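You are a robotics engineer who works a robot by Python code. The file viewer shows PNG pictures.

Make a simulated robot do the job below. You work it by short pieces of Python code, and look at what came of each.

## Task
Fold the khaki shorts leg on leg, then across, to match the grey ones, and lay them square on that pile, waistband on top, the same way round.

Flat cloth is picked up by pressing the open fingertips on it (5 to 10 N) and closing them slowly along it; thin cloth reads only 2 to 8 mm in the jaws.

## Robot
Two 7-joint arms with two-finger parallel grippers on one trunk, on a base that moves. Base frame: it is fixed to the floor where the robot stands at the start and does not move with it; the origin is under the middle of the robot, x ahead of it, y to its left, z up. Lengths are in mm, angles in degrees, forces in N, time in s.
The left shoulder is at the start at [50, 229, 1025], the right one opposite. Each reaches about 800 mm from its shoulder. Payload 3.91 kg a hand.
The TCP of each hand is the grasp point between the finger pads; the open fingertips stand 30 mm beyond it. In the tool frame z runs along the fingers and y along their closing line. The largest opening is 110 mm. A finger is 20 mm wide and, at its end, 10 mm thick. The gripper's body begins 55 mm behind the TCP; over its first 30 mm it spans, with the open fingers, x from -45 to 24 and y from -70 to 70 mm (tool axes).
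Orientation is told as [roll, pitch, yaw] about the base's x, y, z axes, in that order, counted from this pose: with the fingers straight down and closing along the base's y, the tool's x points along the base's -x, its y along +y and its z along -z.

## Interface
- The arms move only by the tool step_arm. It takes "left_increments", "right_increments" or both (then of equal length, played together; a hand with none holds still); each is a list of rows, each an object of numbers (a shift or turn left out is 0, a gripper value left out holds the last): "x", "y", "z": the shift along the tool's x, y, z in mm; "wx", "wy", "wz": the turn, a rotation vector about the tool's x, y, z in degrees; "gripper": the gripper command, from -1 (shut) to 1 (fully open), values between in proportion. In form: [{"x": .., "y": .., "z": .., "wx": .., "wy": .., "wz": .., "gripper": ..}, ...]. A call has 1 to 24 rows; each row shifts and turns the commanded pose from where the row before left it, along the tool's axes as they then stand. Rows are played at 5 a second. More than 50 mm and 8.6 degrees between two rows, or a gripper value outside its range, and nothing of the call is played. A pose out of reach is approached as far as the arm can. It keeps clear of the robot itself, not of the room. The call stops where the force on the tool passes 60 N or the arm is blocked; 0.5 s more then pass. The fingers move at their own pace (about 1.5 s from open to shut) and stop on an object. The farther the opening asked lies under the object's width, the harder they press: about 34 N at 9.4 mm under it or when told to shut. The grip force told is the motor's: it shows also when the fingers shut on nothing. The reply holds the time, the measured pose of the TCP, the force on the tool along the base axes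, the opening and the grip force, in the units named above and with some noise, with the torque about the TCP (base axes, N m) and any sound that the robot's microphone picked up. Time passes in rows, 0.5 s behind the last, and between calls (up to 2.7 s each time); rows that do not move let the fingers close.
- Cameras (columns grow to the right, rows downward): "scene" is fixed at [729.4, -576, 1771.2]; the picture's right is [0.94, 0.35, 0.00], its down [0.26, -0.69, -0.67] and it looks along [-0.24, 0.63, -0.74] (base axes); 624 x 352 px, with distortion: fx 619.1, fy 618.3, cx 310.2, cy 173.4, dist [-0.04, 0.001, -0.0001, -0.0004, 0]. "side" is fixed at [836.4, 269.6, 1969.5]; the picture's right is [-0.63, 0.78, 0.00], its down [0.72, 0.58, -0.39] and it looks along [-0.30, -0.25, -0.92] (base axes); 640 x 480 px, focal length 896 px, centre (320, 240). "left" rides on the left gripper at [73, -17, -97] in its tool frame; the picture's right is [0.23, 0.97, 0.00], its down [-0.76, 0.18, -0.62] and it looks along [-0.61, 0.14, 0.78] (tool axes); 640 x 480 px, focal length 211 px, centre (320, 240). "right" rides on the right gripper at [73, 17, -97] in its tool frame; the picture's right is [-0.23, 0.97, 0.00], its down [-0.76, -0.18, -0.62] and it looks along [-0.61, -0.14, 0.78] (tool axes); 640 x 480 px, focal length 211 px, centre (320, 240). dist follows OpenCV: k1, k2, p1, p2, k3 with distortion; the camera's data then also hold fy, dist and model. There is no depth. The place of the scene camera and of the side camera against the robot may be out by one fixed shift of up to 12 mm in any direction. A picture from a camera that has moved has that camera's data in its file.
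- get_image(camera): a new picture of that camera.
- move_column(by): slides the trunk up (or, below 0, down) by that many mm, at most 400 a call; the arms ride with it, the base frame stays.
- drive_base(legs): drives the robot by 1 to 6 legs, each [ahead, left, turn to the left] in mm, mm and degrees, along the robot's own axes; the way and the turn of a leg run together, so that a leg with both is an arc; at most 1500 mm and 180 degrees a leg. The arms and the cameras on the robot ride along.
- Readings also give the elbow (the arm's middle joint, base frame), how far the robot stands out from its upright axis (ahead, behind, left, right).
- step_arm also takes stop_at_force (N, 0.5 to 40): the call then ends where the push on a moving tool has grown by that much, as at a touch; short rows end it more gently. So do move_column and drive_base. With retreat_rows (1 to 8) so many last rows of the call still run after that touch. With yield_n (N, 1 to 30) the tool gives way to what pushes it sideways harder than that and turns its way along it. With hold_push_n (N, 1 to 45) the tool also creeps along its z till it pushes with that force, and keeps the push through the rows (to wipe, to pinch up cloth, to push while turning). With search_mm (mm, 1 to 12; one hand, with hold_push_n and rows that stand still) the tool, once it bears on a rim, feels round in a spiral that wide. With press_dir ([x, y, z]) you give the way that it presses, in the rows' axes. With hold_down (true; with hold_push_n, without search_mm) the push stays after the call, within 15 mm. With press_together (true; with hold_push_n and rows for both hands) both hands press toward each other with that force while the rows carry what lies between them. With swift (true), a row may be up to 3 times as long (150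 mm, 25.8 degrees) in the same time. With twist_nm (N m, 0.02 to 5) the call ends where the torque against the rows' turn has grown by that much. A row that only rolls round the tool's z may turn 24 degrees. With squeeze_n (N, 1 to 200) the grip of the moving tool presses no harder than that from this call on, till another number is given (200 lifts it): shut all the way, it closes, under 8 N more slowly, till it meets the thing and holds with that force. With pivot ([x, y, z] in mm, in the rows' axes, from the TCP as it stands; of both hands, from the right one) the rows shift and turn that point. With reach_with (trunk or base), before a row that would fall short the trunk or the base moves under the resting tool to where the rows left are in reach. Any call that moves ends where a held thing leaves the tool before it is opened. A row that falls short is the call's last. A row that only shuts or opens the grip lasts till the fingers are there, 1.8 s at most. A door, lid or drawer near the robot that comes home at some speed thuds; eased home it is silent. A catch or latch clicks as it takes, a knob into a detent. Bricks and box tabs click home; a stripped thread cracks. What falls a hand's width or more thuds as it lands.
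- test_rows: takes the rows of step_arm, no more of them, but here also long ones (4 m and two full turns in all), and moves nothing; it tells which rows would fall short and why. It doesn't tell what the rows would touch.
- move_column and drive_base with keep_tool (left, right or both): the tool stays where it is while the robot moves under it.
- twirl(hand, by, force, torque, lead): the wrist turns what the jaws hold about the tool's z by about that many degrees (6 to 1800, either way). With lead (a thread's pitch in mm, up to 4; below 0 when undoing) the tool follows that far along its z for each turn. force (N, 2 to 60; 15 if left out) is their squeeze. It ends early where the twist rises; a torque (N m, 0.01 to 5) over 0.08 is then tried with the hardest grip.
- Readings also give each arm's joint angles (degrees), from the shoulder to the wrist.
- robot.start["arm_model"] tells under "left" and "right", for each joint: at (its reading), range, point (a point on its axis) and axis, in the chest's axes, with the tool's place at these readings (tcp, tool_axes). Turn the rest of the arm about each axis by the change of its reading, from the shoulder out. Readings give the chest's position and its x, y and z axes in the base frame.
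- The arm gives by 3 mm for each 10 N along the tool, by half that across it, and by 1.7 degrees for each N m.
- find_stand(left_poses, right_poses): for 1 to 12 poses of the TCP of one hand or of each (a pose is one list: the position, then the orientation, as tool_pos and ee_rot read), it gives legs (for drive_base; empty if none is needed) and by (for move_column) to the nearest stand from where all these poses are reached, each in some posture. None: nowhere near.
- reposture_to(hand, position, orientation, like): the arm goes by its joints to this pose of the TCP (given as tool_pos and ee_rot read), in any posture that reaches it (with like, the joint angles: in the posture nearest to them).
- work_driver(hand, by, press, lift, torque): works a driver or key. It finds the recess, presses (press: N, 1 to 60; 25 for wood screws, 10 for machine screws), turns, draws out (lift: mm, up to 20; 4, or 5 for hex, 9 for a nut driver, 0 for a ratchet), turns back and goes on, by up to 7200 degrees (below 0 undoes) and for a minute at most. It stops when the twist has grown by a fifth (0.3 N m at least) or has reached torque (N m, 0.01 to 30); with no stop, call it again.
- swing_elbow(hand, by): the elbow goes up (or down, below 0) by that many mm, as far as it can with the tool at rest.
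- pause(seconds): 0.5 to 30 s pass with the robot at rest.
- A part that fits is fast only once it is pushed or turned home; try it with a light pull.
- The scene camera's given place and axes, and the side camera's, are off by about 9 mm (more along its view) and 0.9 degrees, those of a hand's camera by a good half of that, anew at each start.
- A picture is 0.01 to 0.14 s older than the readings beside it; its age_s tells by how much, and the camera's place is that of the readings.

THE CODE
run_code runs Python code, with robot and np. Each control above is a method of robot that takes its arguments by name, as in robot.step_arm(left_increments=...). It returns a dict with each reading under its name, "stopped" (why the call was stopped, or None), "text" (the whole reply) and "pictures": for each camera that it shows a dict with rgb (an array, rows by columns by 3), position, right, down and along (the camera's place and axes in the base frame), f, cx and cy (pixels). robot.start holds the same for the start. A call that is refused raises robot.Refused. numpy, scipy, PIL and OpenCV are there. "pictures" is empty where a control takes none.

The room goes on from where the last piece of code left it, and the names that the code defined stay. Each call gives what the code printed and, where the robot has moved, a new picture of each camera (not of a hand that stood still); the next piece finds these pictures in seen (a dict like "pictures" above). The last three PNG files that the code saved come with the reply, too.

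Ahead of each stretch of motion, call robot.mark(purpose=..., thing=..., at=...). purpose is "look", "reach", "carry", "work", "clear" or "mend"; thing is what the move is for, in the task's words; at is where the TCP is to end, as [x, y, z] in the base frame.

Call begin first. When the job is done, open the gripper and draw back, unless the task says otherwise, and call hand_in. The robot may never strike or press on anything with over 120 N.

Request:
begin()

```text
The code runs in /workdir/runs/start0.
clock: 0.0
left_tool_pos: [495.1, 289.3, 1068.2]
left_ee_rot: [-0.4, 0.3, 0.3]
left_force: [0.0, 0.0, 0.0]
left_wrist_torque: [0.0, 0.0, 0.0]
left_grip_width: 110.2
left_grasp_force: 0.1
left_joint angles: [135.2, 40.5, -119.9, 75.4, -58.2, 100.6, -150.8]
left_elbow: [231.0, 417.0, 1193.0]
right_tool_pos: [333.2, -111.2, 1063.9]
right_ee_rot: [0.2, 0.3, 0.3]
right_force: [0.0, 0.0, 0.0]
right_wrist_torque: [0.0, 0.0, 0.0]
right_grip_width: 110.2
right_grasp_force: 0.0
right_joint angles: [133.3, 35.7, -95.2, 109.9, -49.8, 97.0, -105.1]
right_elbow: [243.1, -393.9, 1203.9]
trunk travel left (down, up): [-245.0, 258.0]
robot x, y, heading: [5.1, -1.6, -0.1]
stands out: [540.0, 300.0, 490.0, 450.0]
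chest position: [-0.0, -0.1, 1024.8]
chest axes: [[1.0, 0.0, 0.0], [0.0, 1.0, 0.0], [0.0, 0.0, 1.0]]
at 0 s; pictures: scene, right, left, side
```

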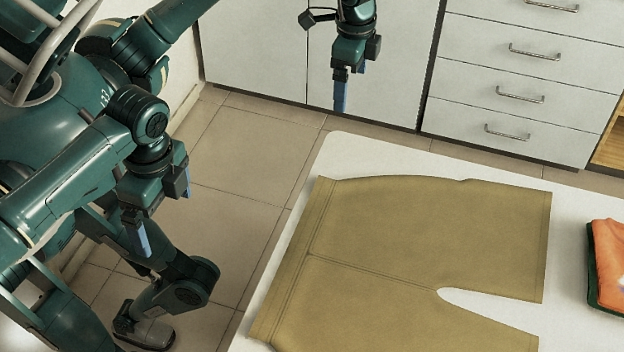

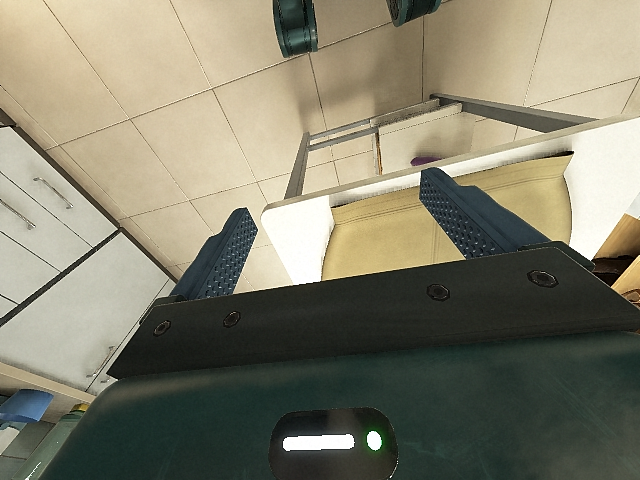

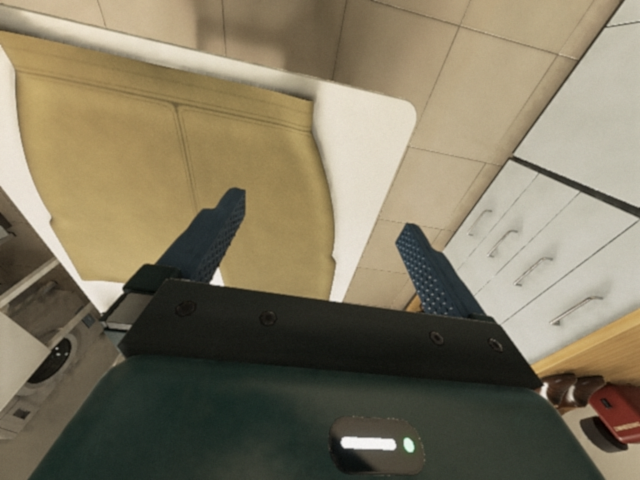

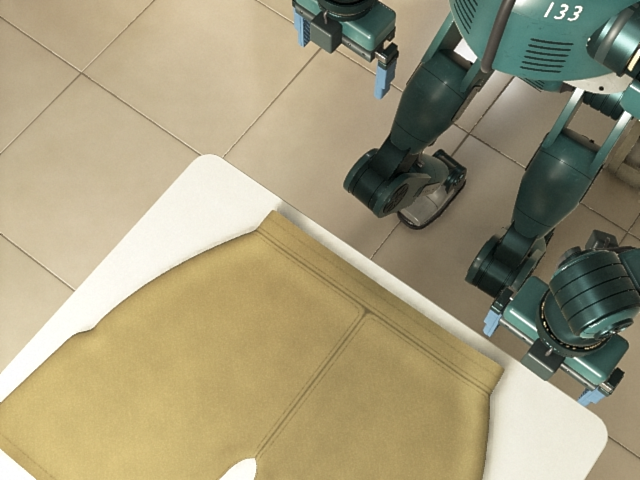

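```python
import cv2, json
from PIL import Image
print(robot.start.keys())
for k,v in robot.start['pictures'].items():
    print(k,{a:(b if a!='rgb' else b.shape) for a,b in v.items()})
print(robot.start['arm_model'])
print(robot.start['text'])
def save(name,arr,s=1):
    im=Image.fromarray(arr)
    if s!=1: im=im.resize((int(im.width*s),int(im.height*s)),Image.LANCZOS)
    im.save(name)
P0=robot.start['pictures']
save('scene0.png',P0['scene']['rgb'],2)
save('right0.png',P0['right']['rgb'],2)
save('left0.png',P0['left']['rgb'],2)
```

```text
dict_keys(['stopped', 'text', 'clock', 'left_tool_pos', 'left_ee_rot', 'left_force', 'left_wrist_torque', 'left_grip_width', 'left_grasp_force', 'left_joint angles', 'left_elbow', 'right_tool_pos', 'right_ee_rot', 'right_force', 'right_wrist_torque', 'right_grip_width', 'right_grasp_force', 'right_joint angles', 'right_elbow', 'trunk travel left (down, up)', 'robot x, y, heading', 'stands out', 'chest position', 'chest axes', 'pictures', 'arm_model'])
scene {'position': array([ 729.4, -576. , 1771.2]), 'right': array([0.9363, 0.3512, 0.    ]), 'down': array([ 0.2603, -0.6937, -0.6716]), 'along': array([-0.2359,  0.6288, -0.741 ]), 'f': 619.1, 'cx': 310.2, 'cy': 173.4, 'fy': 618.3, 'dist': array([-0.04  ,  0.001 , -0.0001, -0.0004,  0.    ]), 'model': 'radial', 'age_s': 0.112, 'rgb': (352, 624, 3)}
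right {'position': array([ 260.6,  -94.6, 1160.7]), 'right': array([0.2234, 0.9747, 0.0015]), 'down': array([ 0.7659, -0.1764,  0.6182]), 'along': array([ 0.6029, -0.137 , -0.786 ]), 'f': 211.3, 'cx': 320.0, 'cy': 240.0, 'age_s': 0.134, 'rgb': (480, 640, 3)}
left {'position': array([ 423.9,  272.5, 1166.2]), 'right': array([-0.2314,  0.9728, -0.0066]), 'down': array([0.7649, 0.1861, 0.6167]), 'along': array([ 0.6012,  0.1377, -0.7872]), 'f': 211.3, 'cx': 320.0, 'cy': 240.0, 'age_s': 0.112, 'rgb': (480, 640, 3)}
side {'position': array([ 836.4,  269.6, 1969.5]), 'right': array([-0.6298,  0.7768,  0.    ]), 'down': array([ 0.7151,  0.5798, -0.3905]), 'along': array([-0.3033, -0.2459, -0.9206]), 'f': 895.7, 'cx': 320.0, 'cy': 240.0, 'age_s': 0.111, 'rgb': (480, 640, 3)}
{'left': {'at': [135.22, 40.47, -119.92, 75.37, -58.16, 100.6, -150.8], 'range': [[-66.0, 170.0], [-23.0, 147.0], [-147.0, 147.0], [2.0, 144.0], [-164.0, 164.0], [-115.0, 115.0], [-172.0, 172.0]], 'point': [[50.0, 164.6, 0.0], [50.0, 229.0, 0.0], [99.8, 289.4, 50.2], [231.1, 417.0, 168.4], [320.4, 387.4, 196.1], [496.1, 290.7, 233.4], [495.8, 290.3, 178.4]], 'axis': [[0.0, -1.0, 0.0], [-0.7098, 0.0, 0.7044], [-0.5359, -0.649, -0.54], [0.3871, 0.3795, -0.8403], [-0.8613, 0.474, -0.1827], [0.4837, 0.8752, -0.0096], [0.0057, 0.0079, 1.0]], 'slides': [False, False, False, False, False, False, False], 'tcp': [495.0, 289.2, 43.4], 'tool_axes': [[-1.0, -0.0047, 0.0057], [-0.0048, 1.0, -0.0078], [-0.0057, -0.0079, -1.0]]}, 'right': {'at': [133.3, 35.74, -95.21, 109.91, -49.75, 96.98, -105.12], 'range': [[-66.0, 170.0], [-23.0, 147.0], [-147.0, 147.0], [2.0, 144.0], [-164.0, 164.0], [-115.0, 115.0], [-172.0, 172.0]], 'point': [[50.0, -164.6, 0.0], [50.0, -229.0, 0.0], [104.9, -283.3, 51.8], [242.8, -393.9, 179.2], [281.8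, -307.3, 203.8], [333.9, -111.7, 228.9], [333.6, -111.5, 173.9]], 'axis': [[0.0, -1.0, 0.0], [0.6858, 0.0, -0.7278], [0.5908, -0.5841, 0.5567], [-0.6444, 0.0737, 0.7612], [0.2553, 0.959, 0.1233], [-0.9665, 0.2566, 0.0058], [-0.0052, 0.0032, -1.0]], 'slides': [False, False, False, False, False, False, False], 'tcp': [332.9, -111.1, 38.9], 'tool_axes': [[-1.0, -0.0044, 0.0052], [-0.0044, 1.0, 0.0032], [-0.0052, 0.0032, -1.0]]}}
clock: 0.0
left_tool_pos: [495.1, 289.3, 1068.2]
left_ee_rot: [-0.4, 0.3, 0.3]
left_force: [0.0, 0.0, 0.0]
left_wrist_torque: [0.0, 0.0, 0.0]
left_grip_width: 110.2
left_grasp_force: 0.1
left_joint angles: [135.2, 40.5, -119.9, 75.4, -58.2, 100.6, -150.8]
left_elbow: [231.0, 417.0, 1193.0]
right_tool_pos: [333.2, -111.2, 1063.9]
right_ee_rot: [0.2, 0.3, 0.3]
right_force: [0.0, 0.0, 0.0]
right_wrist_torque: [0.0, 0.0, 0.0]
right_grip_width: 110.2
right_grasp_force: 0.0
right_joint angles: [133.3, 35.7, -95.2, 109.9, -49.8, 97.0, -105.1]
right_elbow: [243.1, -393.9, 1203.9]
trunk travel left (down, up): [-245.0, 258.0]
robot x, y, heading: [5.1, -1.6, -0.1]
stands out: [540.0, 300.0, 490.0, 450.0]
chest position: [-0.0, -0.1, 1024.8]
chest axes: [[1.0, 0.0, 0.0], [0.0, 1.0, 0.0], [0.0, 0.0, 1.0]]
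at 0 s; pictures: scene0.png, right0.png, left0.png
```

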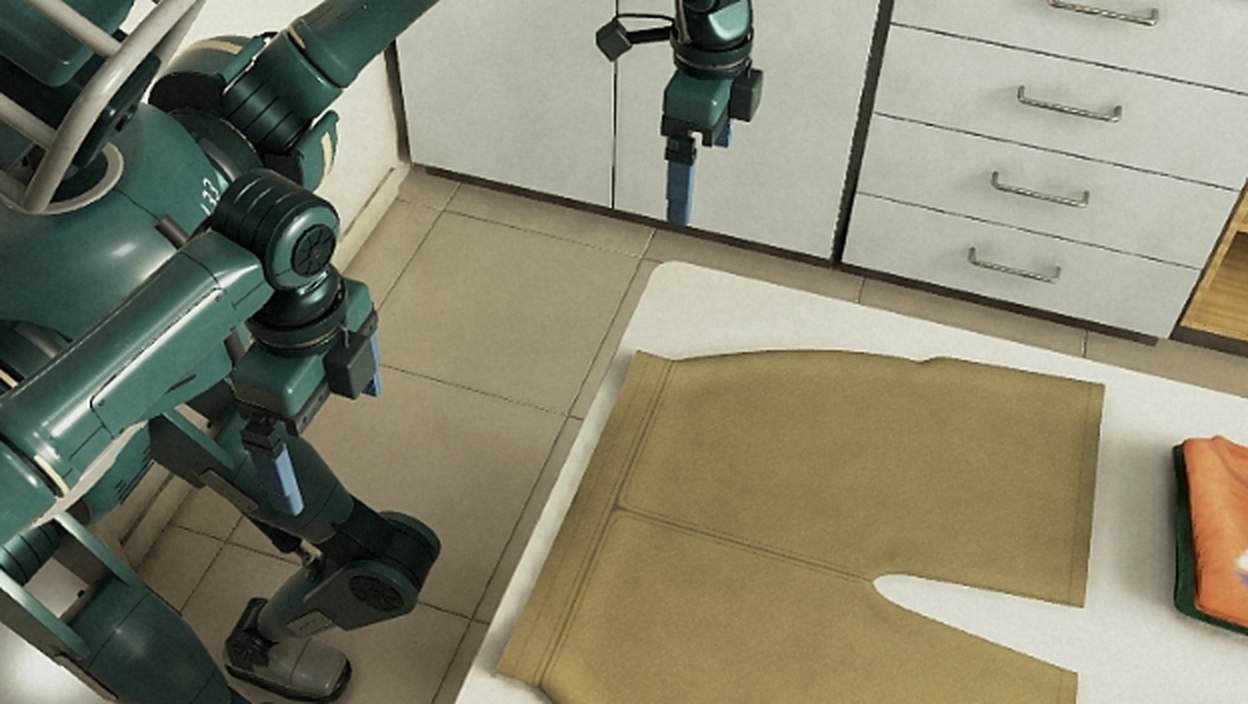

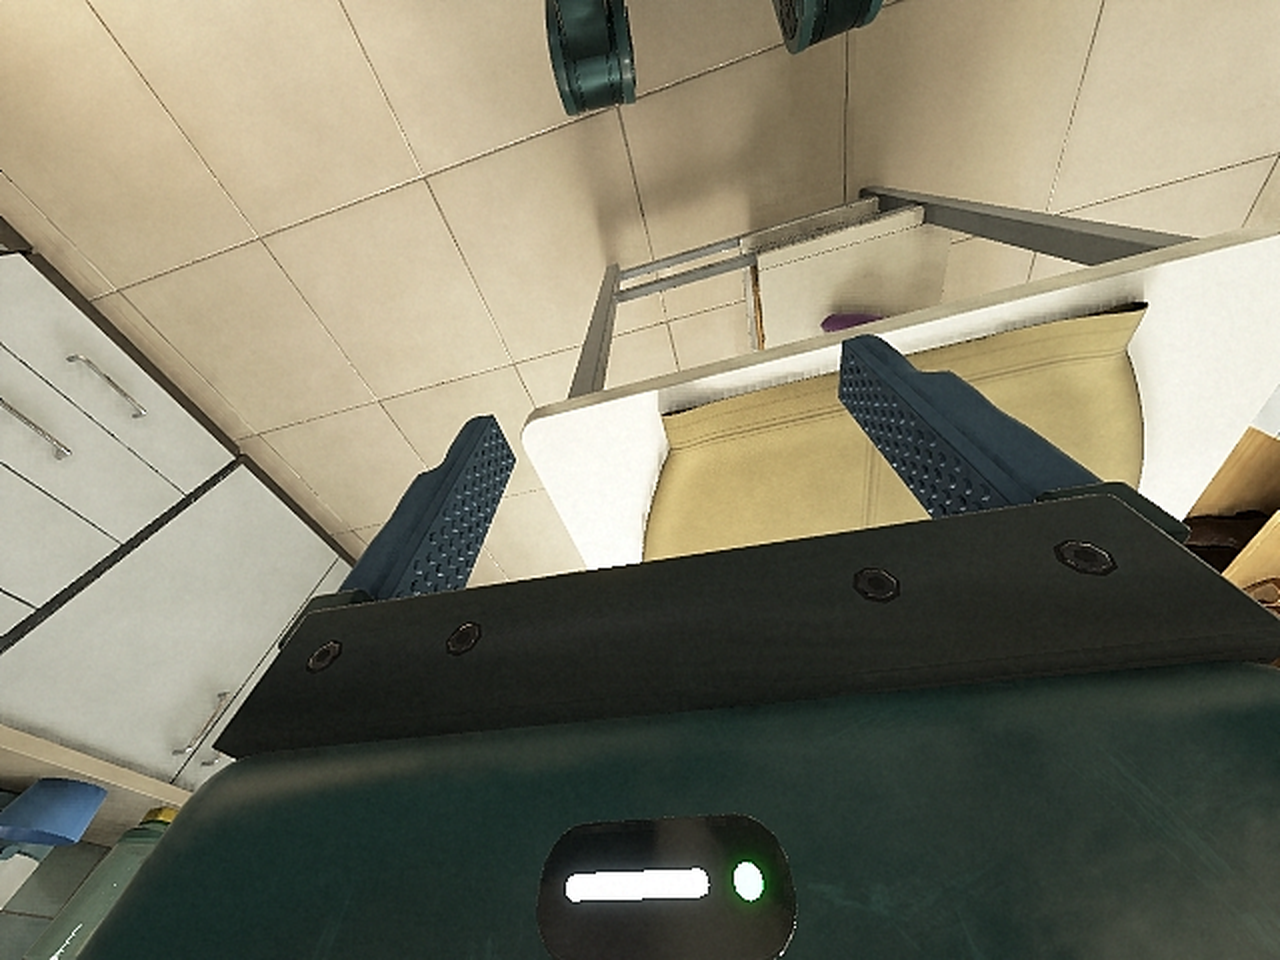

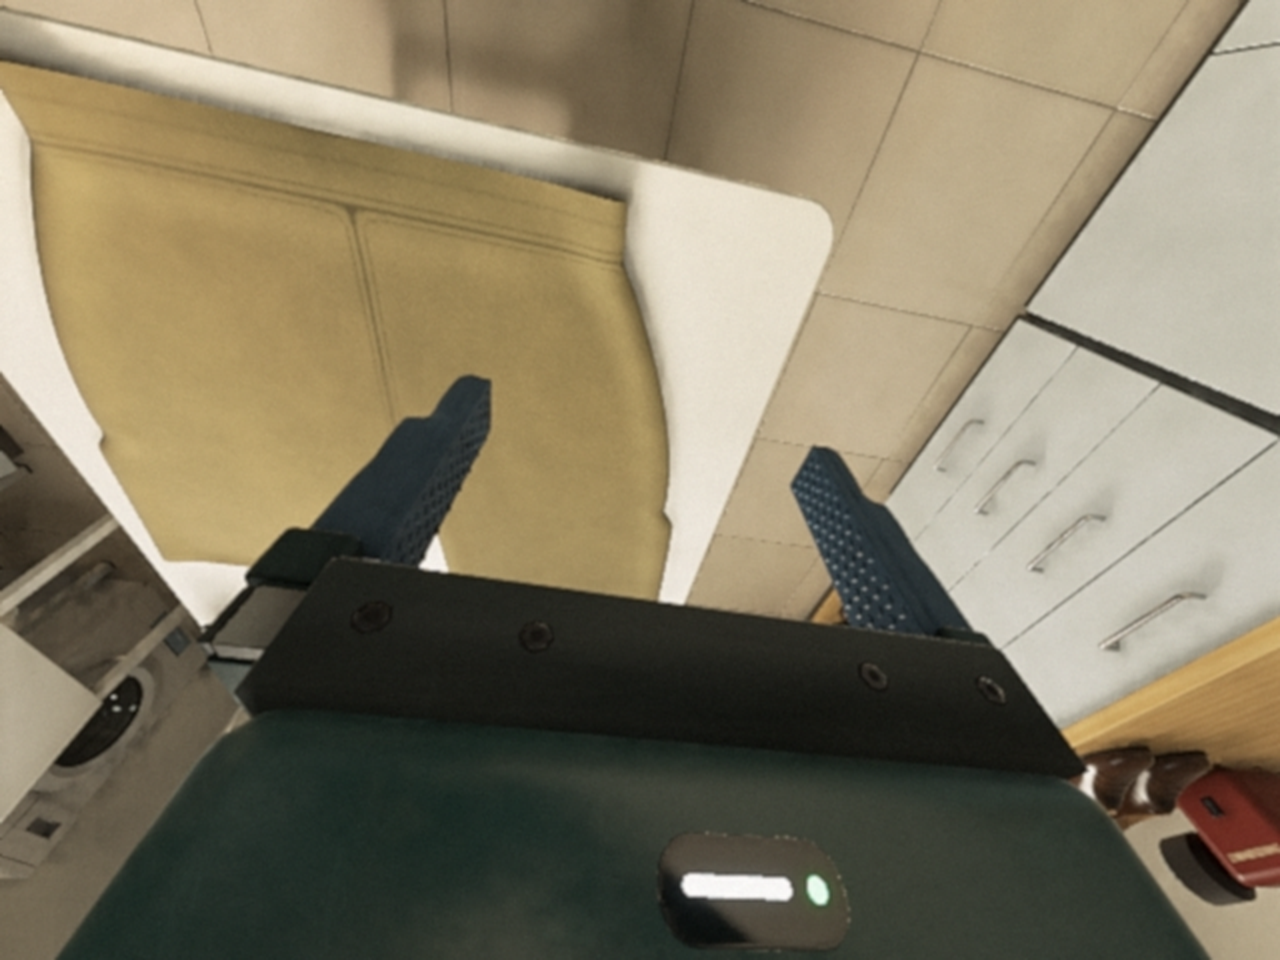

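```python
def ray(c,u,v):
    fx=c['f']; fy=c.get('fy',fx)
    x=(u-c['cx'])/fx; y=(v-c['cy'])/fy
    if 'dist' in c and c['dist'] is not None:
        K=np.array([[fx,0,c['cx']],[0,fy,c['cy']],[0,0,1]])
        p=cv2.undistortPoints(np.array([[[u,v]]],float),K,np.array(c['dist'],float))[0,0]
        x,y=p
    d=np.array(c['right'])*x+np.array(c['down'])*y+np.array(c['along'])
    return np.array(c['position'],float),d/np.linalg.norm(d)
def onz(c,u,v,z):
    o,d=ray(c,u,v); return o+d*(z-o[2])/d[2]
def tri(obs):
    A=np.zeros((3,3));b=np.zeros(3)
    rs=[ray(*o) for o in obs]
    for o,d in rs:
        M=np.eye(3)-np.outer(d,d);A+=M;b+=M@o
    p=np.linalg.solve(A,b)
    return p,[round(float(np.linalg.norm(np.cross(p-o,d))),1) for o,d in rs]
def proj(c,P):
    P=np.atleast_2d(np.array(P,float))-np.array(c['position'])
    X=P@np.array(c['right']);Y=P@np.array(c['down']);Z=P@np.array(c['along'])
    x=X/Z;y=Y/Z
    if 'dist' in c and c['dist'] is not None:
        k1,k2,p1,p2,k3=c['dist'];r2=x*x+y*y
        f=1+k1*r2+k2*r2*r2+k3*r2**3
        x,y=x*f+2*p1*x*y+p2*(r2+2*x*x),y*f+p1*(r2+2*y*y)+2*p2*x*y
    return np.stack([x*c['f']+c['cx'],y*c.get('fy',c['f'])+c['cy']],-1),Z
def ortho(c,z,xr=(200,1400),yr=(-600,600),s=1.0):
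    # picture: up = +x, left = +y
    xs=np.arange(xr[1],xr[0],-1/s);ys=np.arange(yr[1],yr[0],-1/s)
    X,Y=np.meshgrid(xs,ys,indexing='ij')
    uv,Z=proj(c,np.stack([X.ravel(),Y.ravel(),np.full(X.size,z)],-1))
    uv[Z<=0]=-10
    m=uv.reshape(X.shape+(2,)).astype(np.float32)
    im=cv2.remap(np.ascontiguousarray(c['rgb']),m[...,0],m[...,1],cv2.INTER_CUBIC)
    return im
def grid(im,xr,yr,s,step=100):
    im=im.copy()
    for x in range(int(np.ceil(xr[0]/step))*step,xr[1]+1,step):
        r=int((xr[1]-x)*s); cv2.line(im,(0,r),(im.shape[1],r),(255,0,0),1); cv2.putText(im,str(x),(2,r-2),0,0.45,(255,255,0),1)
    for y in range(int(np.ceil(yr[0]/step))*step,yr[1]+1,step):
        cc=int((yr[1]-y)*s); cv2.line(im,(cc,0),(cc,im.shape[0]),(255,0,0),1); cv2.putText(im,str(y),(cc+2,12),0,0.45,(255,255,0),1)
    return im
S,D,L,R=P0['scene'],P0['side'],P0['left'],P0['right']
print('junction',tri([(S,309,254),(D,365,311),(L,177,104)]))
print('WL',tri([(S,318,175.5),(D,504,368),(L,313,101),(R,573,153)]))
print('WR',tri([(S,249,335),(D,274,210),(R,332,208)]))
print('crotch',tri([(S,437,291),(D,254,458)]))
print('table corner L',tri([(S,331,131),(D,607,428),(L,413,105)]))
```

```text
junction (array([495.98841286,  67.0489665 , 791.20068148]), [10.2, 5.3, 12.4])
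WL (array([445.28006922, 263.38640715, 808.1153125 ]), [18.6, 2.8, 11.1, 11.2])
WR (array([ 457.45764547, -126.19887432,  798.13582381]), [12.7, 2.5, 12.1])
crotch (array([737.57572405,  78.43693387, 770.57062867]), [1.0, 1.0])
table corner L (array([417.46570609, 416.03557688, 776.74457353]), [8.8, 3.7, 10.4])
at 0 s; pictures: none, as the robot has not moved
```

```python
xr=(300,1600);yr=(-600,600);s=0.6
ims=[grid(ortho(c,775,xr,yr,s),xr,yr,s) for c in (S,D,L,R)]
save('o1.png',np.vstack([np.hstack(ims[:2]),np.hstack(ims[2:])]))
save('c1.png',L['rgb'][250:380,40:240],6)
save('c2.png',S['rgb'][170:352,500:624],5)
```

```text
at 0 s; pictures: o1.png, c1.png, c2.png
```

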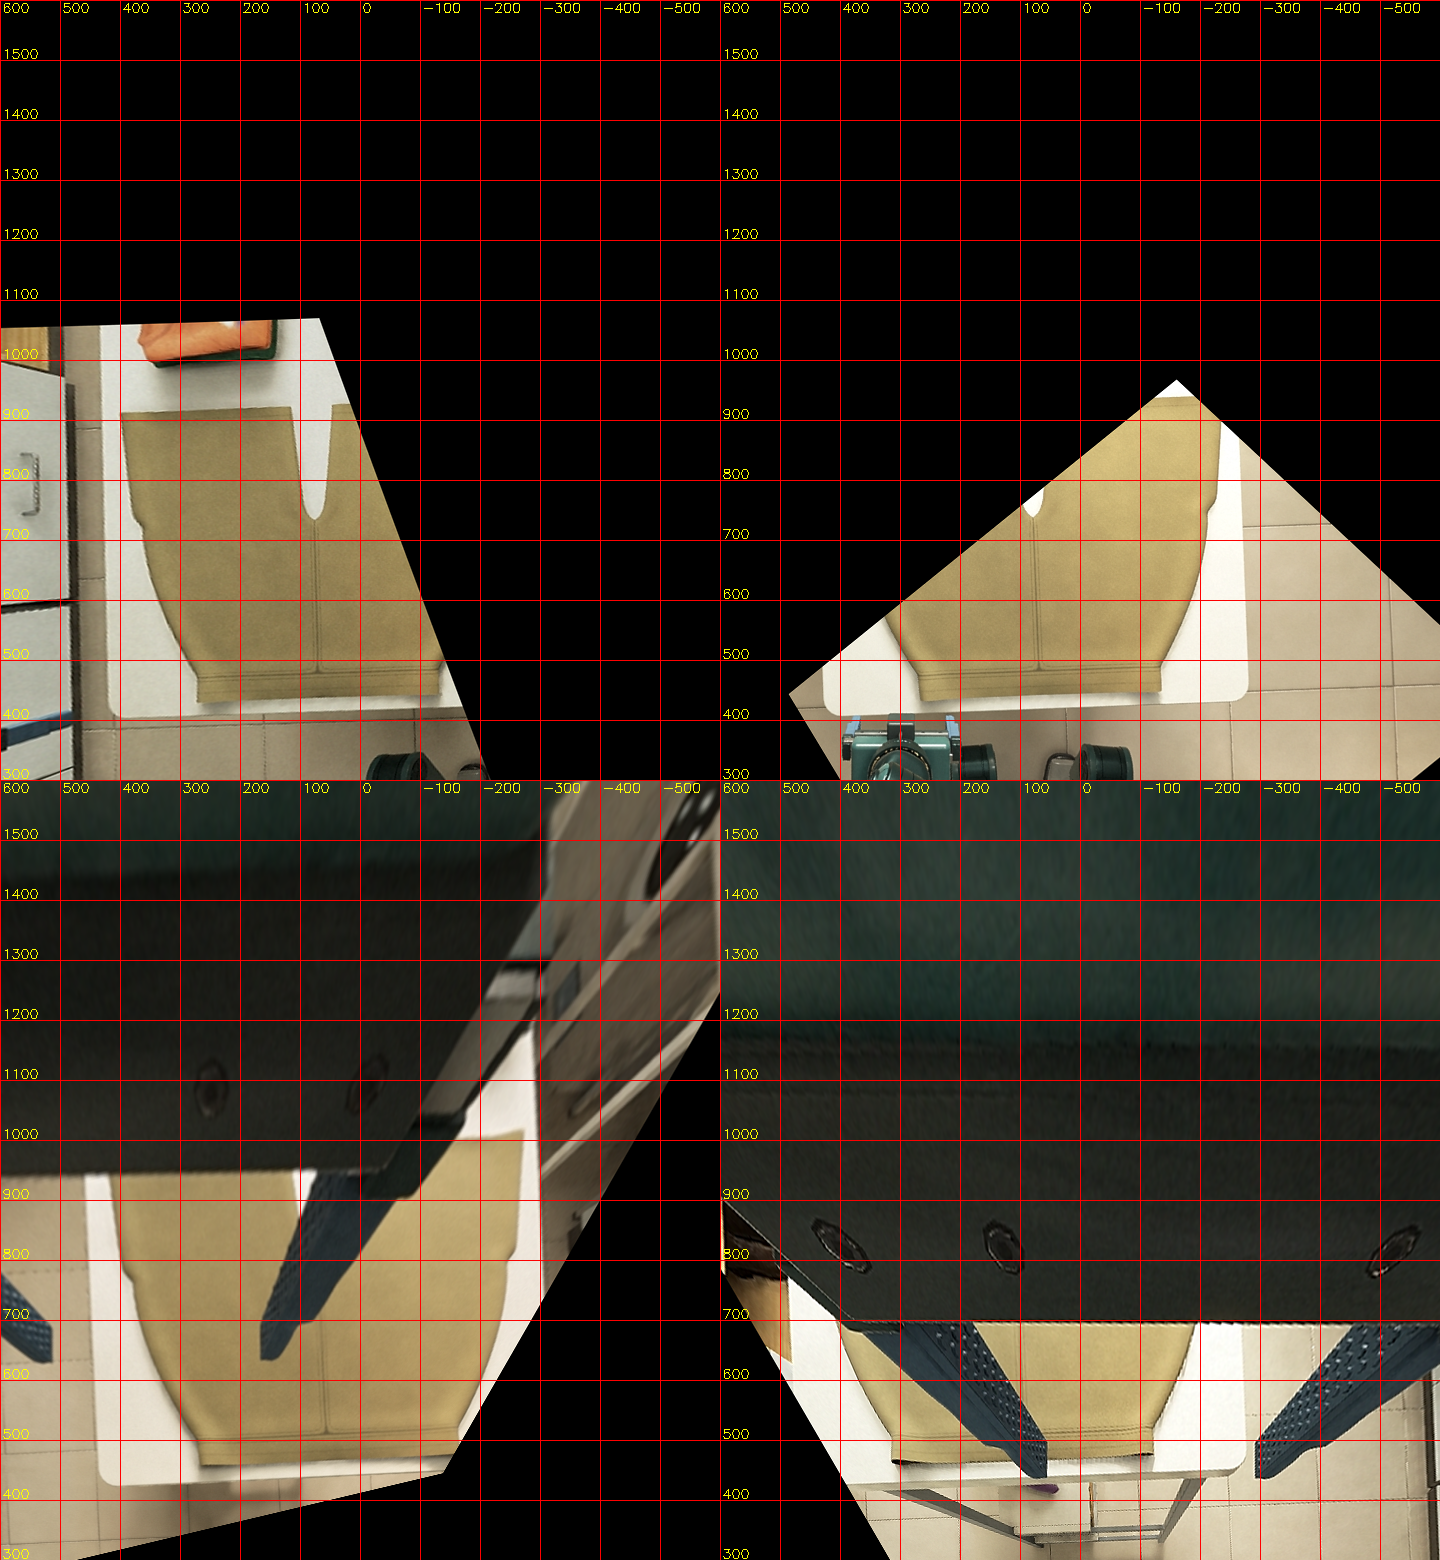

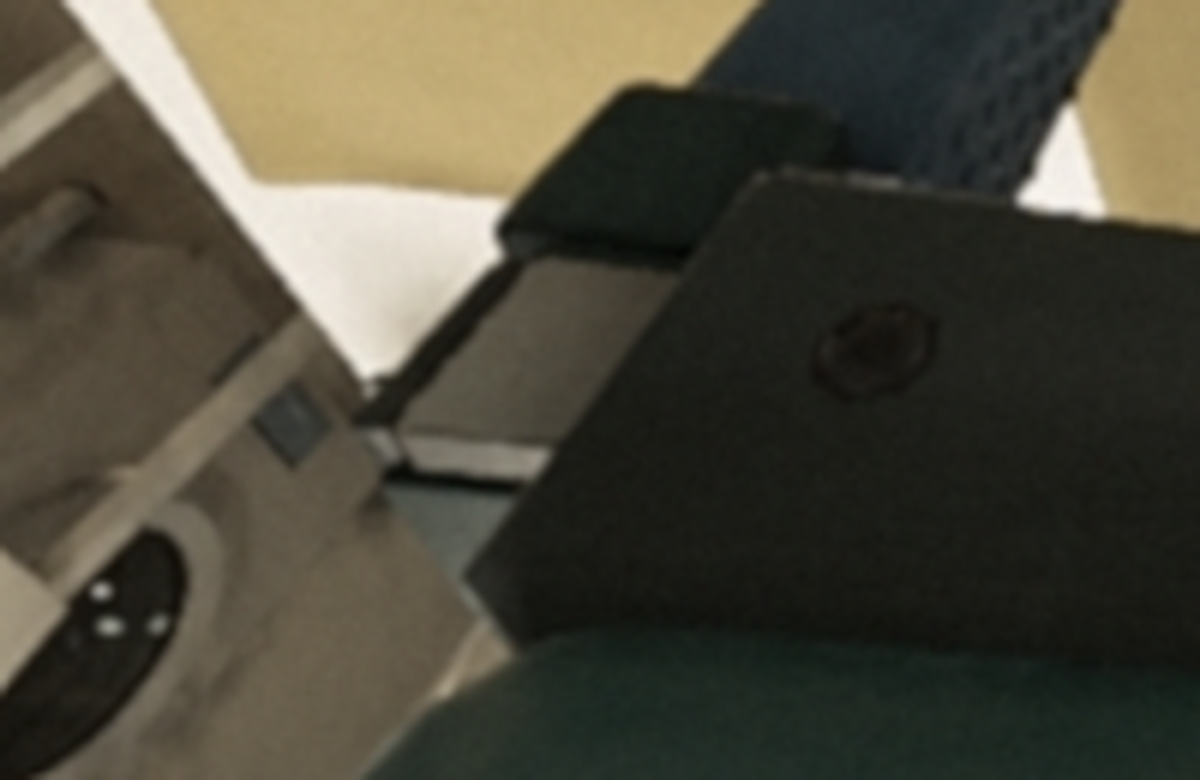

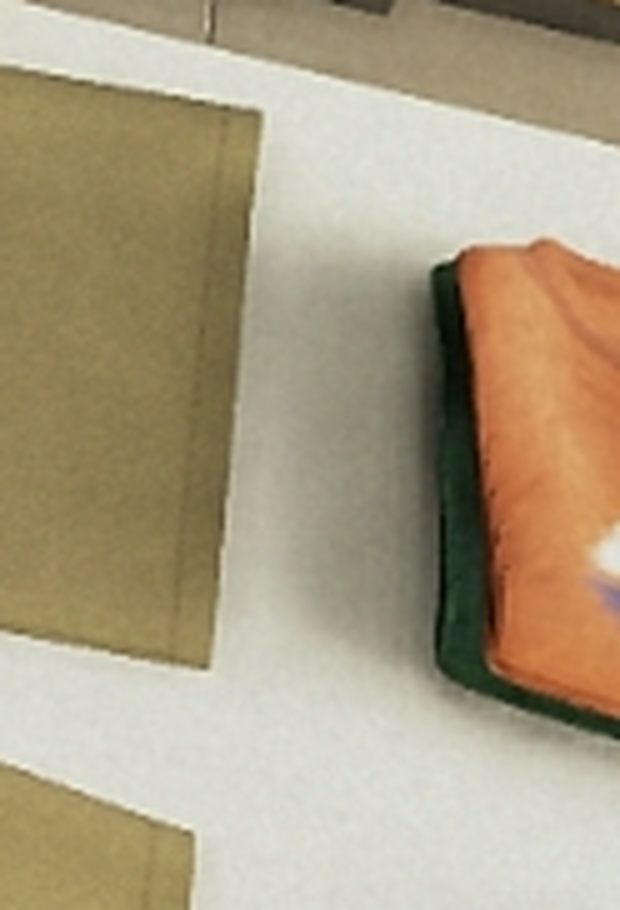

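```python
save('c1.png',R['rgb'][130:230,460:620],8)
save('c2.png',R['rgb'][170:260,290:430],8)
save('c3.png',D['rgb'],2)
for lp,rp in [([[900,385,820,0,0,0]],[[465,245,820,0,0,0]]),([[900,-225,820,0,0,0]],[[465,-105,820,0,0,0]]),([[465,245,820,0,0,0]],[[900,385,820,0,0,0]]),([[900,75,820,0,0,0]],None),([[800,75,820,0,0,0]],None),(None,[[1130,-80,860,0,0,90]])]:
    try:
        kw={}
        if lp: kw['left_poses']=lp
        if rp: kw['right_poses']=rp
        r=robot.find_stand(**kw); print(lp,rp,r['text'])
    except Exception as e: print(e)
```

```text
[[900, 385, 820, 0, 0, 0]] [[465, 245, 820, 0, 0, 0]] legs: [[450.0, 750.0, 0.0], [0.0, 0.0, -60.0]]
by: 0.0
[[900, -225, 820, 0, 0, 0]] [[465, -105, 820, 0, 0, 0]] legs: [[675.0, -525.0, 0.0], [0.0, 0.0, -90.0]]
by: 0.0
[[465, 245, 820, 0, 0, 0]] [[900, 385, 820, 0, 0, 0]] legs: [[675.0, 750.0, 0.0], [0.0, 0.0, 90.0]]
by: 0.0
[[900, 75, 820, 0, 0, 0]] None legs: [[675.0, -525.0, 0.0]]
by: 0.0
[[800, 75, 820, 0, 0, 0]] None legs: [[150.0, -75.0, 0.0], [0.0, 0.0, -30.0]]
by: 0.0
None [[1130, -80, 860, 0, 0, 90]] legs: [[900.0, -450.0, 0.0], [0.0, 0.0, 60.0]]
by: -100.0
at 0 s; pictures: scene, side, c1.png, c2.png, c3.png
```

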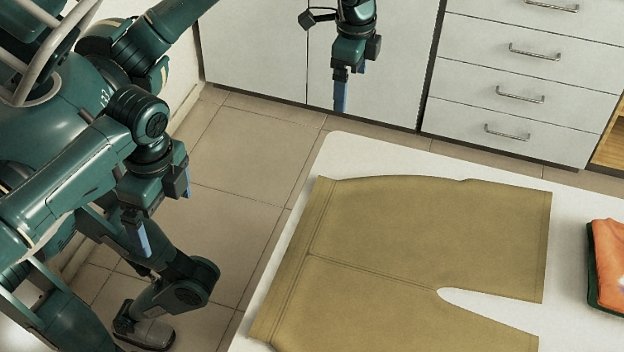

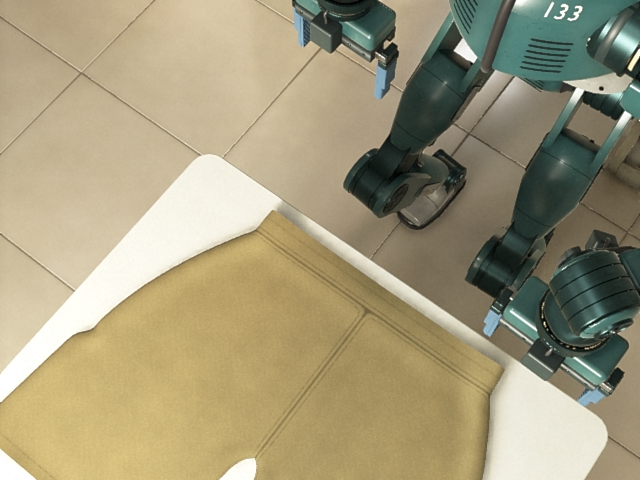

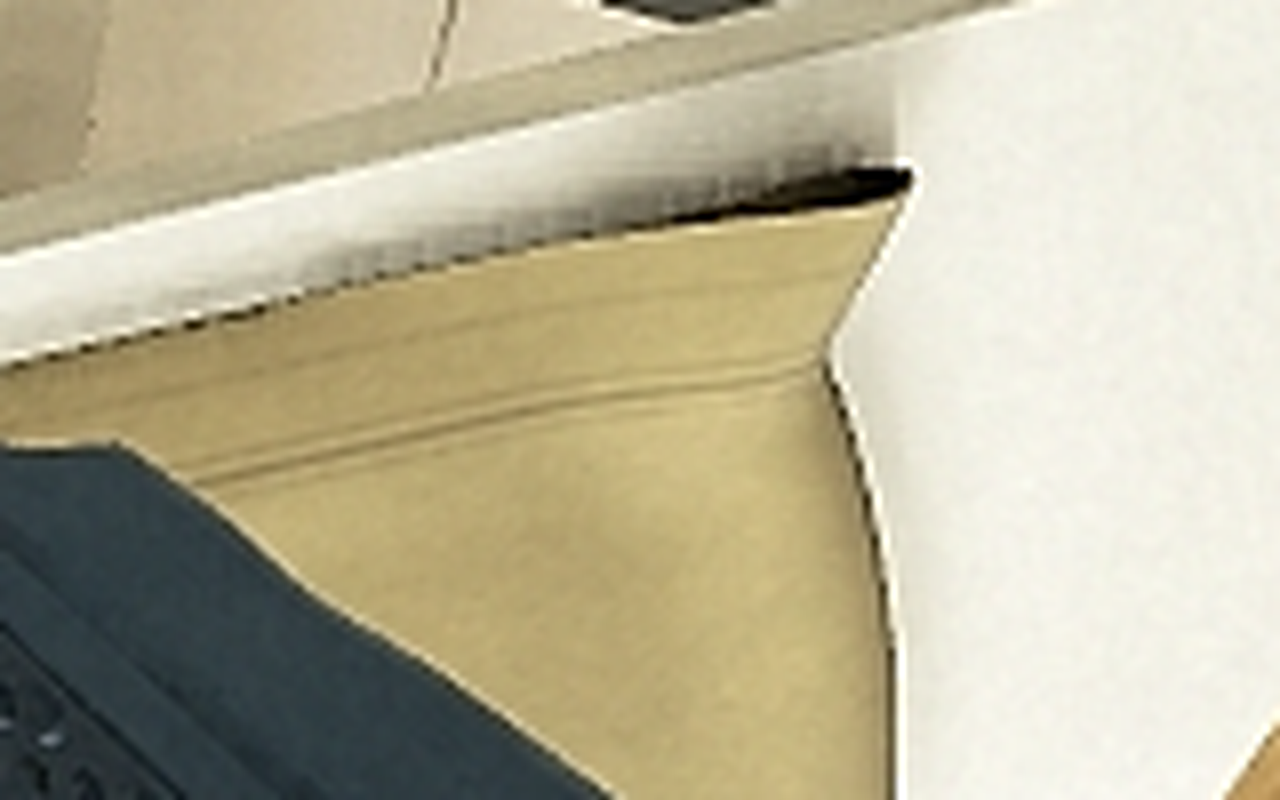

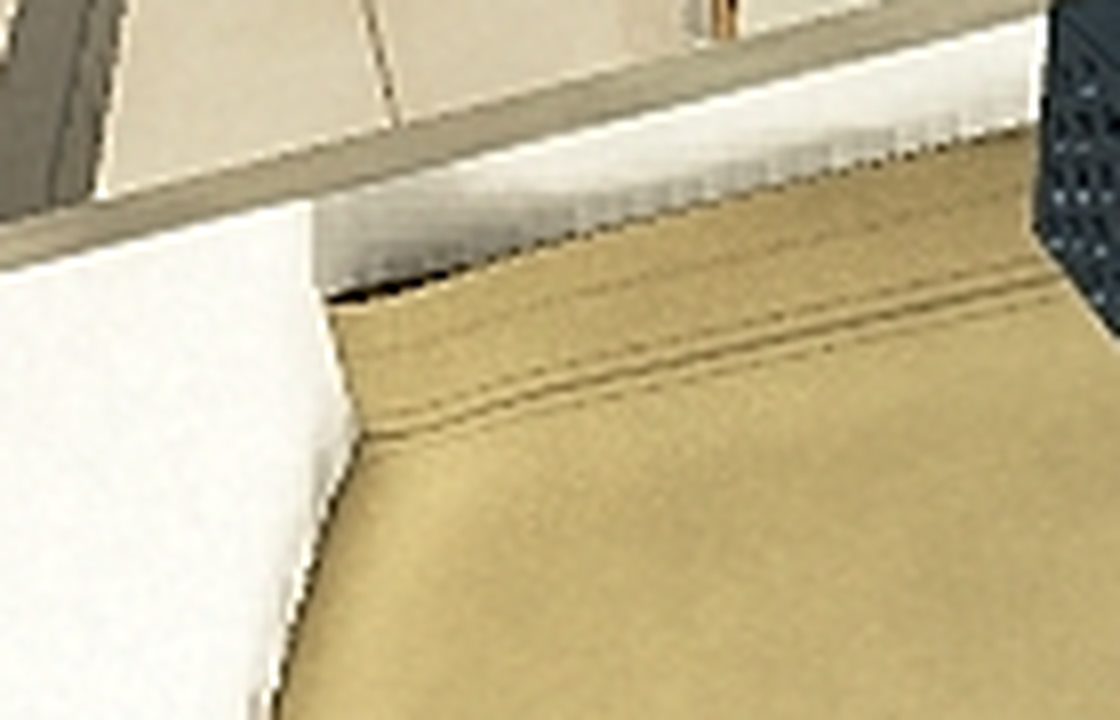

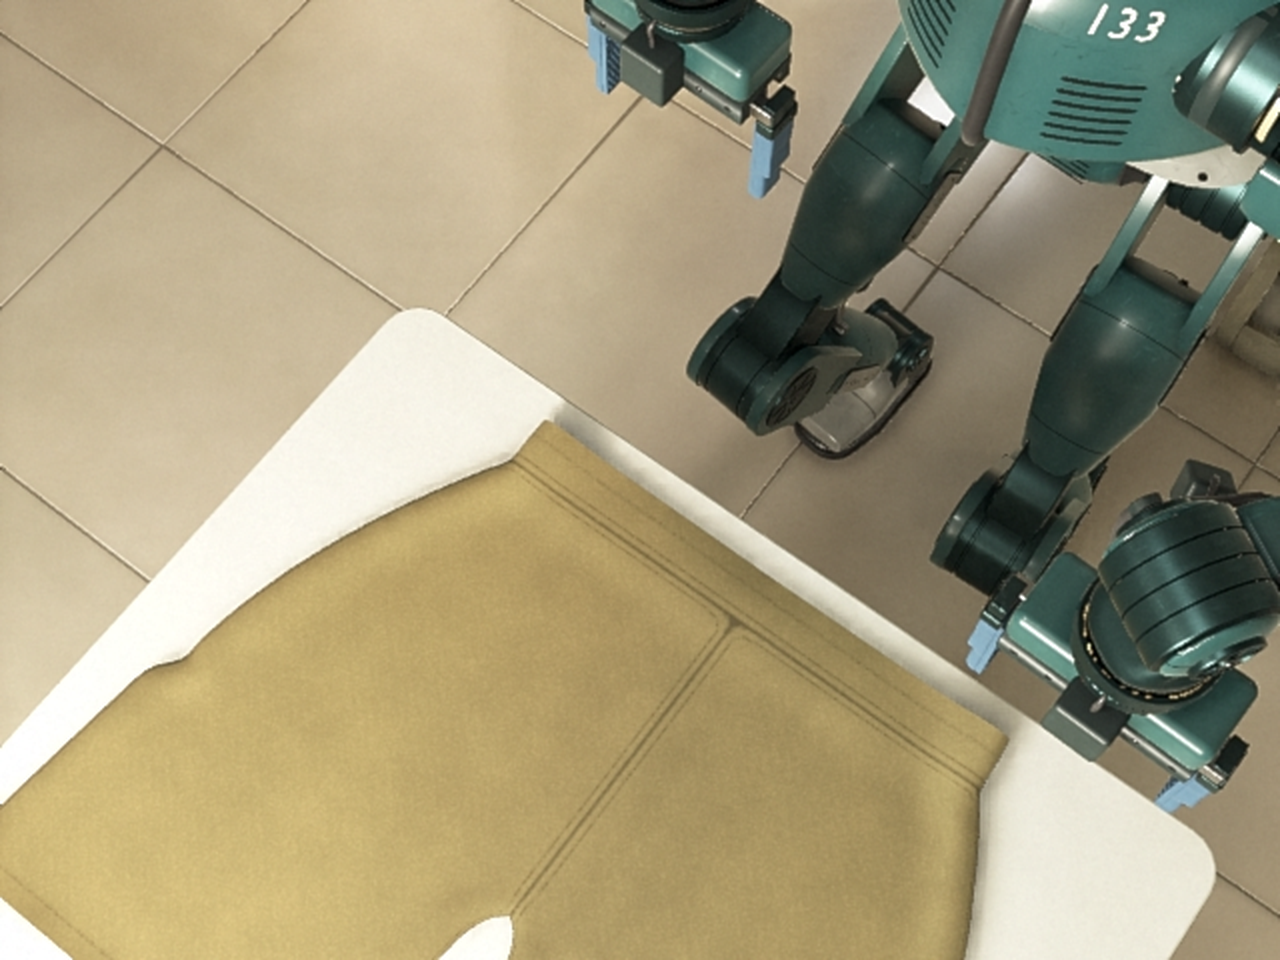

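```python
from scipy.spatial.transform import Rotation as Rot, Slerp
from scipy.optimize import least_squares
R0=np.diag([-1.,1.,-1.])
def RM(rpy): return Rot.from_euler('xyz',rpy,degrees=True).as_matrix()@R0
def RPY(M): return Rot.from_matrix(M@R0).as_euler('xyz',degrees=True)
def Rz(a): return Rot.from_euler('z',a,degrees=True).as_matrix()
def Ry(a): return Rot.from_euler('y',a,degrees=True).as_matrix()
def Rx(a): return Rot.from_euler('x',a,degrees=True).as_matrix()
last=dict(robot.start)
def upd(r):
    global last
    for k,v in r.items():
        if k not in('pictures',): last[k]=v
    return r
def pose(h): return np.array(last[h+'_tool_pos'],float),RM(last[h+'_ee_rot'])
def incs(p0,M0,way):
    rows=[];p,M=p0,M0
    for w in way:
        q,N=np.array(w[0],float),w[1]
        d=M.T@(q-p); rv=Rot.from_matrix(M.T@N).as_rotvec(degrees=True)
        row=dict(x=float(d[0]),y=float(d[1]),z=float(d[2]),wx=float(rv[0]),wy=float(rv[1]),wz=float(rv[2]))
        if len(w)>2 and w[2] is not None: row['gripper']=float(w[2])
        rows.append(row);p,M=q,N
    return rows
from scipy.interpolate import PchipInterpolator, CubicSpline
def path(keys,n,ease=True,g=None):
    # keys: list of (pos,R); smooth spline, n rows
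    P=np.array([k[0] for k in keys],float); Rs=Rot.from_matrix(np.array([k[1] for k in keys]))
    seg=np.maximum(np.linalg.norm(np.diff(P,axis=0),axis=1)/50,np.degrees((Rs[:-1].inv()*Rs[1:]).magnitude())/8.6)+1e-6
    t=np.r_[0,np.cumsum(seg)];t/=t[-1]
    f=PchipInterpolator(t,P); sl=Slerp(t,Rs)
    v=np.ones(n)
    if ease and n>=5: v[0]=.5;v[-1]=.35;v[-2]=.7
    u=np.clip(np.cumsum(v)/v.sum(),0,1)
    return [(f(a),sl(a).as_matrix(),g) for a in u]
def chk(rows):
    return max(np.linalg.norm([r['x'],r['y'],r['z']]) for r in rows),max(np.linalg.norm([r['wx'],r['wy'],r['wz']]) for r in rows)
def G(w): return w/55.-1
def brief(r):
    for k in ['stopped','clock','left_tool_pos','left_ee_rot','left_force','left_grip_width','left_grasp_force','left_joint angles','left_elbow','right_tool_pos','right_ee_rot','right_force','right_grip_width','right_grasp_force','right_joint angles','right_elbow','robot x, y, heading','chest position','trunk travel left (down, up)']:
        if k in r: print(k,r[k])
AM=robot.start['arm_model']
def fk(h,q):
    m=AM[h];Rm=np.eye(3);t=np.zeros(3);pts=[]
    for i in range(7):
        a=np.array(m['axis'][i]);a=a/np.linalg.norm(a);p=np.array(m['point'][i])
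        pts.append(Rm@p+t)
        Ri=Rot.from_rotvec(a*np.radians(q[i]-m['at'][i])).as_matrix()
        t=t+Rm@(p-Ri@p);Rm=Rm@Ri
    return Rm@np.array(m['tcp'])+t,Rm@np.array(m['tool_axes']).T,np.array(pts)
def ik(h,p,M,q0=None):
    m=AM[h];lo,hi=np.array(m['range']).T
    q0=np.array(m['at'] if q0 is None else q0,float)
    def res(q):
        a,B,_=fk(h,q)
        return np.r_[a-p,3*Rot.from_matrix(B.T@M).as_rotvec(degrees=True),0.01*(q-q0)]
    s=least_squares(res,np.clip(q0,lo+1.1,hi-1.1),bounds=(lo+1,hi-1))
    return s.x,np.linalg.norm(s.fun[:6])
print(fk('left',AM['left']['at'])[:2], RM(last['left_ee_rot']))
print('R knee',tri([(S,186,296),(D,372,187),(R,296,35)]))
print('L knee',tri([(S,205,272),(D,490,272),(R,410,8)]))
print('R toe',onz(D,415,228,20),onz(S,172,340,20))
for z in (700,800,900): print('belly',z,onz(D,490,72,z),onz(D,545,80,z),onz(S,113,110,z))
for uv in [(306,135),(433,95),(310,139),(438,100),(310,149),(460,105)]:
    print(uv,[onz(R,*uv,z).round() for z in (0,100,200)])
```

```text
(array([495. , 289.2,  43.4]), array([[-1.    , -0.0048, -0.0057],
       [-0.0047,  1.    , -0.0079],
       [ 0.0057, -0.0078, -1.    ]])) [[-0.99997258 -0.00527239 -0.00519921]
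 [-0.00523589  0.99996173 -0.00700858]
 [ 0.00523596 -0.00698116 -0.99996192]]
R knee (array([249.24215684, -82.42714139, 674.79441253]), [34.6, 34.2, 60.4])
L knee (array([185.53838634, 139.11302425, 445.69978518]), [8.2, 4.6, 6.0])
R toe [ 27.78213933 -95.17950003  20.        ] [ 17.05340758 111.34289678  20.        ]
belly 700 [  1.96977361 -40.84803228 700.        ] [-42.78135003  39.32030864 700.        ] [-166.91221667  361.34981915  700.        ]
belly 800 [ 67.69881862 -16.39367763 800.        ] [ 26.47279334  57.4597093  800.        ] [-83.2385594  273.84516837 800.        ]
belly 900 [133.42786363   8.06067702 900.        ] [ 95.7269367   75.59910995 900.        ] [4.35097865e-01 1.86340518e+02 9.00000000e+02]
(306, 135) [array([ 481., -216.,    0.]), array([ 462., -205.,  100.]), array([ 443., -195.,  200.])]
(433, 95) [array([449., 390.,   0.]), array([433., 349., 100.]), array([417., 307., 200.])]
(310, 139) [array([ 503., -201.,    0.]), array([ 482., -192.,  100.]), array([ 462., -182.,  200.])]
(438, 100) [array([475., 415.,   0.]), array([456., 371., 100.]), array([438., 327., 200.])]
(310, 149) [array([ 550., -213.,    0.]), array([ 525., -203.,  100.]), array([ 500., -192.,  200.])]
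(460, 105) [array([518., 517.,   0.]), array([496., 464., 100.]), array([474., 411., 200.])]
at 0 s; pictures: none, as the robot has not moved
```

```python
p,M=pose('right')
tgt=(np.array([690,-150,1165.]),RM([0,-30,-15]))
rows=incs(p,M,path([(p,M),tgt],10,g=G(70)))
print(chk(rows), ik('right',tgt[0]-[0,0,1025],tgt[1]))
t=robot.test_rows(right_increments=rows);print(t['text'])
```

```text
(np.float64(43.61066011258831), np.float64(3.9633733661389488)) (array([ 120.01784878,   -5.80845738, -105.13721928,    7.53398928,
        -82.30189589,   86.54178006, -153.80775168]), np.float64(16.337853354741952))
right hand would fall short: row 9, 10 (row 9: joint 4 at its end (1 is at the shoulder); short by 19.0 mm and 2.0 degrees; the last pose is in reach with the trunk moved by 50.0 mm; with reach_with the robot looks for a place from which the rows are in reach)
at 0 s; pictures: scene, side
```

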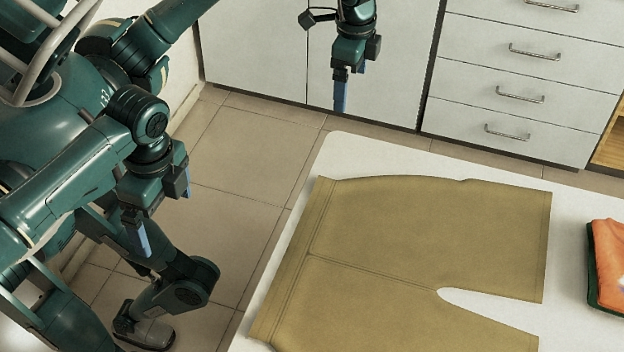

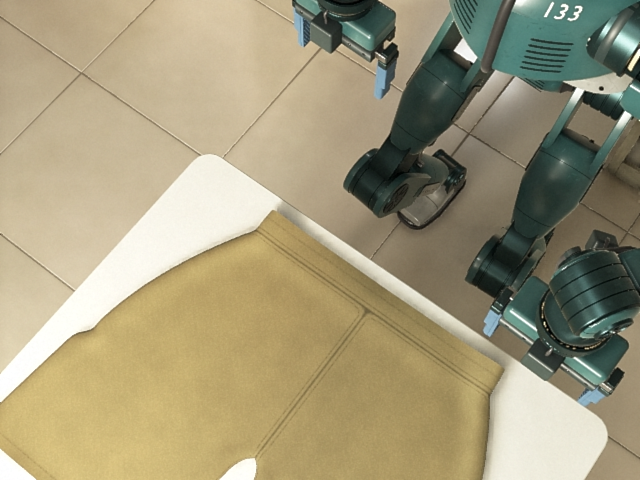

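```python
def chest(p,M,st,zc=1025):
    Rb=Rz(st[2]);return Rb.T@(np.array(p,float)-[st[0],st[1],zc]),Rb.T@M
def show(h,p,rpy,st,zc=1025,q0=None):
    a,B=chest(p,RM(rpy),st,zc)
    if q0 is None:
        q0=list(AM[h]['at'])
        if abs(rpy[2]-st[2])>110: q0[6]+=180
    q,e=ik(h,a,B,q0); _,_,pts=fk(h,q)
    print(h,p,rpy,st,'chest',a.round(),'q',q.round(),'err',round(e,1),'elbow',pts[3].round(),'reach',np.linalg.norm(pts[5]-pts[1]).round())
    return q
for st,far,near in [((200,150,30),[895,375,815],[455,255,815]),((200,-170,30),[910,-225,815],[465,-115,815]),((180,200,20),[895,375,815],[455,255,815]),((180,-130,20),[910,-225,815],[465,-115,815])]:
    show('right',far,[0,-35,0],st);show('right',far,[0,35,180],st)
    show('left',near,[0,0,0],st);show('left',near,[0,0,180],st)
    print()
```

```text
right [895, 375, 815] [0, -35, 0] (200, 150, 30) chest [ 714. -153. -210.] q [  96.    3. -126.   40.  -92.   59. -105.] err 0.0 elbow [ 360. -228.   22.] reach 587.0
right [895, 375, 815] [0, 35, 180] (200, 150, 30) chest [ 714. -153. -210.] q [  96.    3. -126.   40.  -92.   59.   75.] err 0.0 elbow [ 360. -228.   22.] reach 587.0
left [455, 255, 815] [0, 0, 0] (200, 150, 30) chest [ 273.  -37. -210.] q [ 113.    2. -111.  118.  -77.   62. -102.] err 0.0 elbow [338. 224. 116.] reach 348.0
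left [455, 255, 815] [0, 0, 180] (200, 150, 30) chest [ 273.  -37. -210.] q [ 113.    2. -111.  118.  -77.   62.   78.] err 0.0 elbow [338. 224. 116.] reach 348.0

right [910, -225, 815] [0, -35, 0] (200, -170, 30) chest [ 587. -403. -210.] q [ 106.   55. -123.   89. -117.   57. -104.] err 0.0 elbow [ 237. -474.   41.] reach 462.0
right [910, -225, 815] [0, 35, 180] (200, -170, 30) chest [ 587. -403. -210.] q [ 106.   55. -123.   89. -117.   57.   76.] err 0.0 elbow [ 237. -474.   41.] reach 462.0
left [465, -115, 815] [0, 0, 0] (200, -170, 30) chest [ 257.  -85. -210.] q [ 115.   -7. -110.  111.  -73.   61. -100.] err 0.0 elbow [330. 171. 121.] reach 377.0
left [465, -115, 815] [0, 0, 180] (200, -170, 30) chest [ 257.  -85. -210.] q [ 115.   -7. -110.  111.  -73.   61.   80.] err 0.0 elbow [330. 171. 121.] reach 376.0

right [895, 375, 815] [0, -35, 0] (180, 200, 20) chest [ 732.  -80. -210.] q [  88.  -13. -126.   12.  -83.   57. -127.] err 0.1 elbow [ 348. -144.  -21.] reach 611.0
right [895, 375, 815] [0, 35, 180] (180, 200, 20) chest [ 732.  -80. -210.] q [  88.  -13. -126.   12.  -83.   57.   53.] err 0.1 elbow [ 348. -144.  -21.] reach 611.0
left [455, 255, 815] [0, 0, 0] (180, 200, 20) chest [ 277.  -42. -210.] q [ 114.    1. -112.  117.  -76.   61.  -93.] err 0.0 elbow [336. 217. 121.] reach 354.0
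left [455, 255, 815] [0, 0, 180] (180, 200, 20) chest [ 277.  -42. -210.] q [ 114.    1. -112.  117.  -76.   61.   87.] err 0.0 elbow [336. 216. 121.] reach 354.0

right [910, -225, 815] [0, -35, 0] (180, -130, 20) chest [ 653. -339. -210.] q [ 103.   41. -122.   75. -107.   50. -114.] err 0.0 elbow [ 292. -419.   43.] reach 509.0
right [910, -225, 815] [0, 35, 180] (180, -130, 20) chest [ 653. -339. -210.] q [ 103.   41. -122.   75. -107.   50.   66.] err 0.0 elbow [ 292. -419.   43.] reach 509.0
left [465, -115, 815] [0, 0, 0] (180, -130, 20) chest [ 273.  -83. -210.] q [ 115.   -7. -112.  110.  -71.   60.  -94.] err 0.0 elbow [329. 174. 125.] reach 384.0
left [465, -115, 815] [0, 0, 180] (180, -130, 20) chest [ 273.  -83. -210.] q [ 115.   -7. -112.  110.  -71.   60.   86.] err 0.0 elbow [329. 174. 125.] reach 384.0
at 0 s; pictures: none, as the robot has not moved
```

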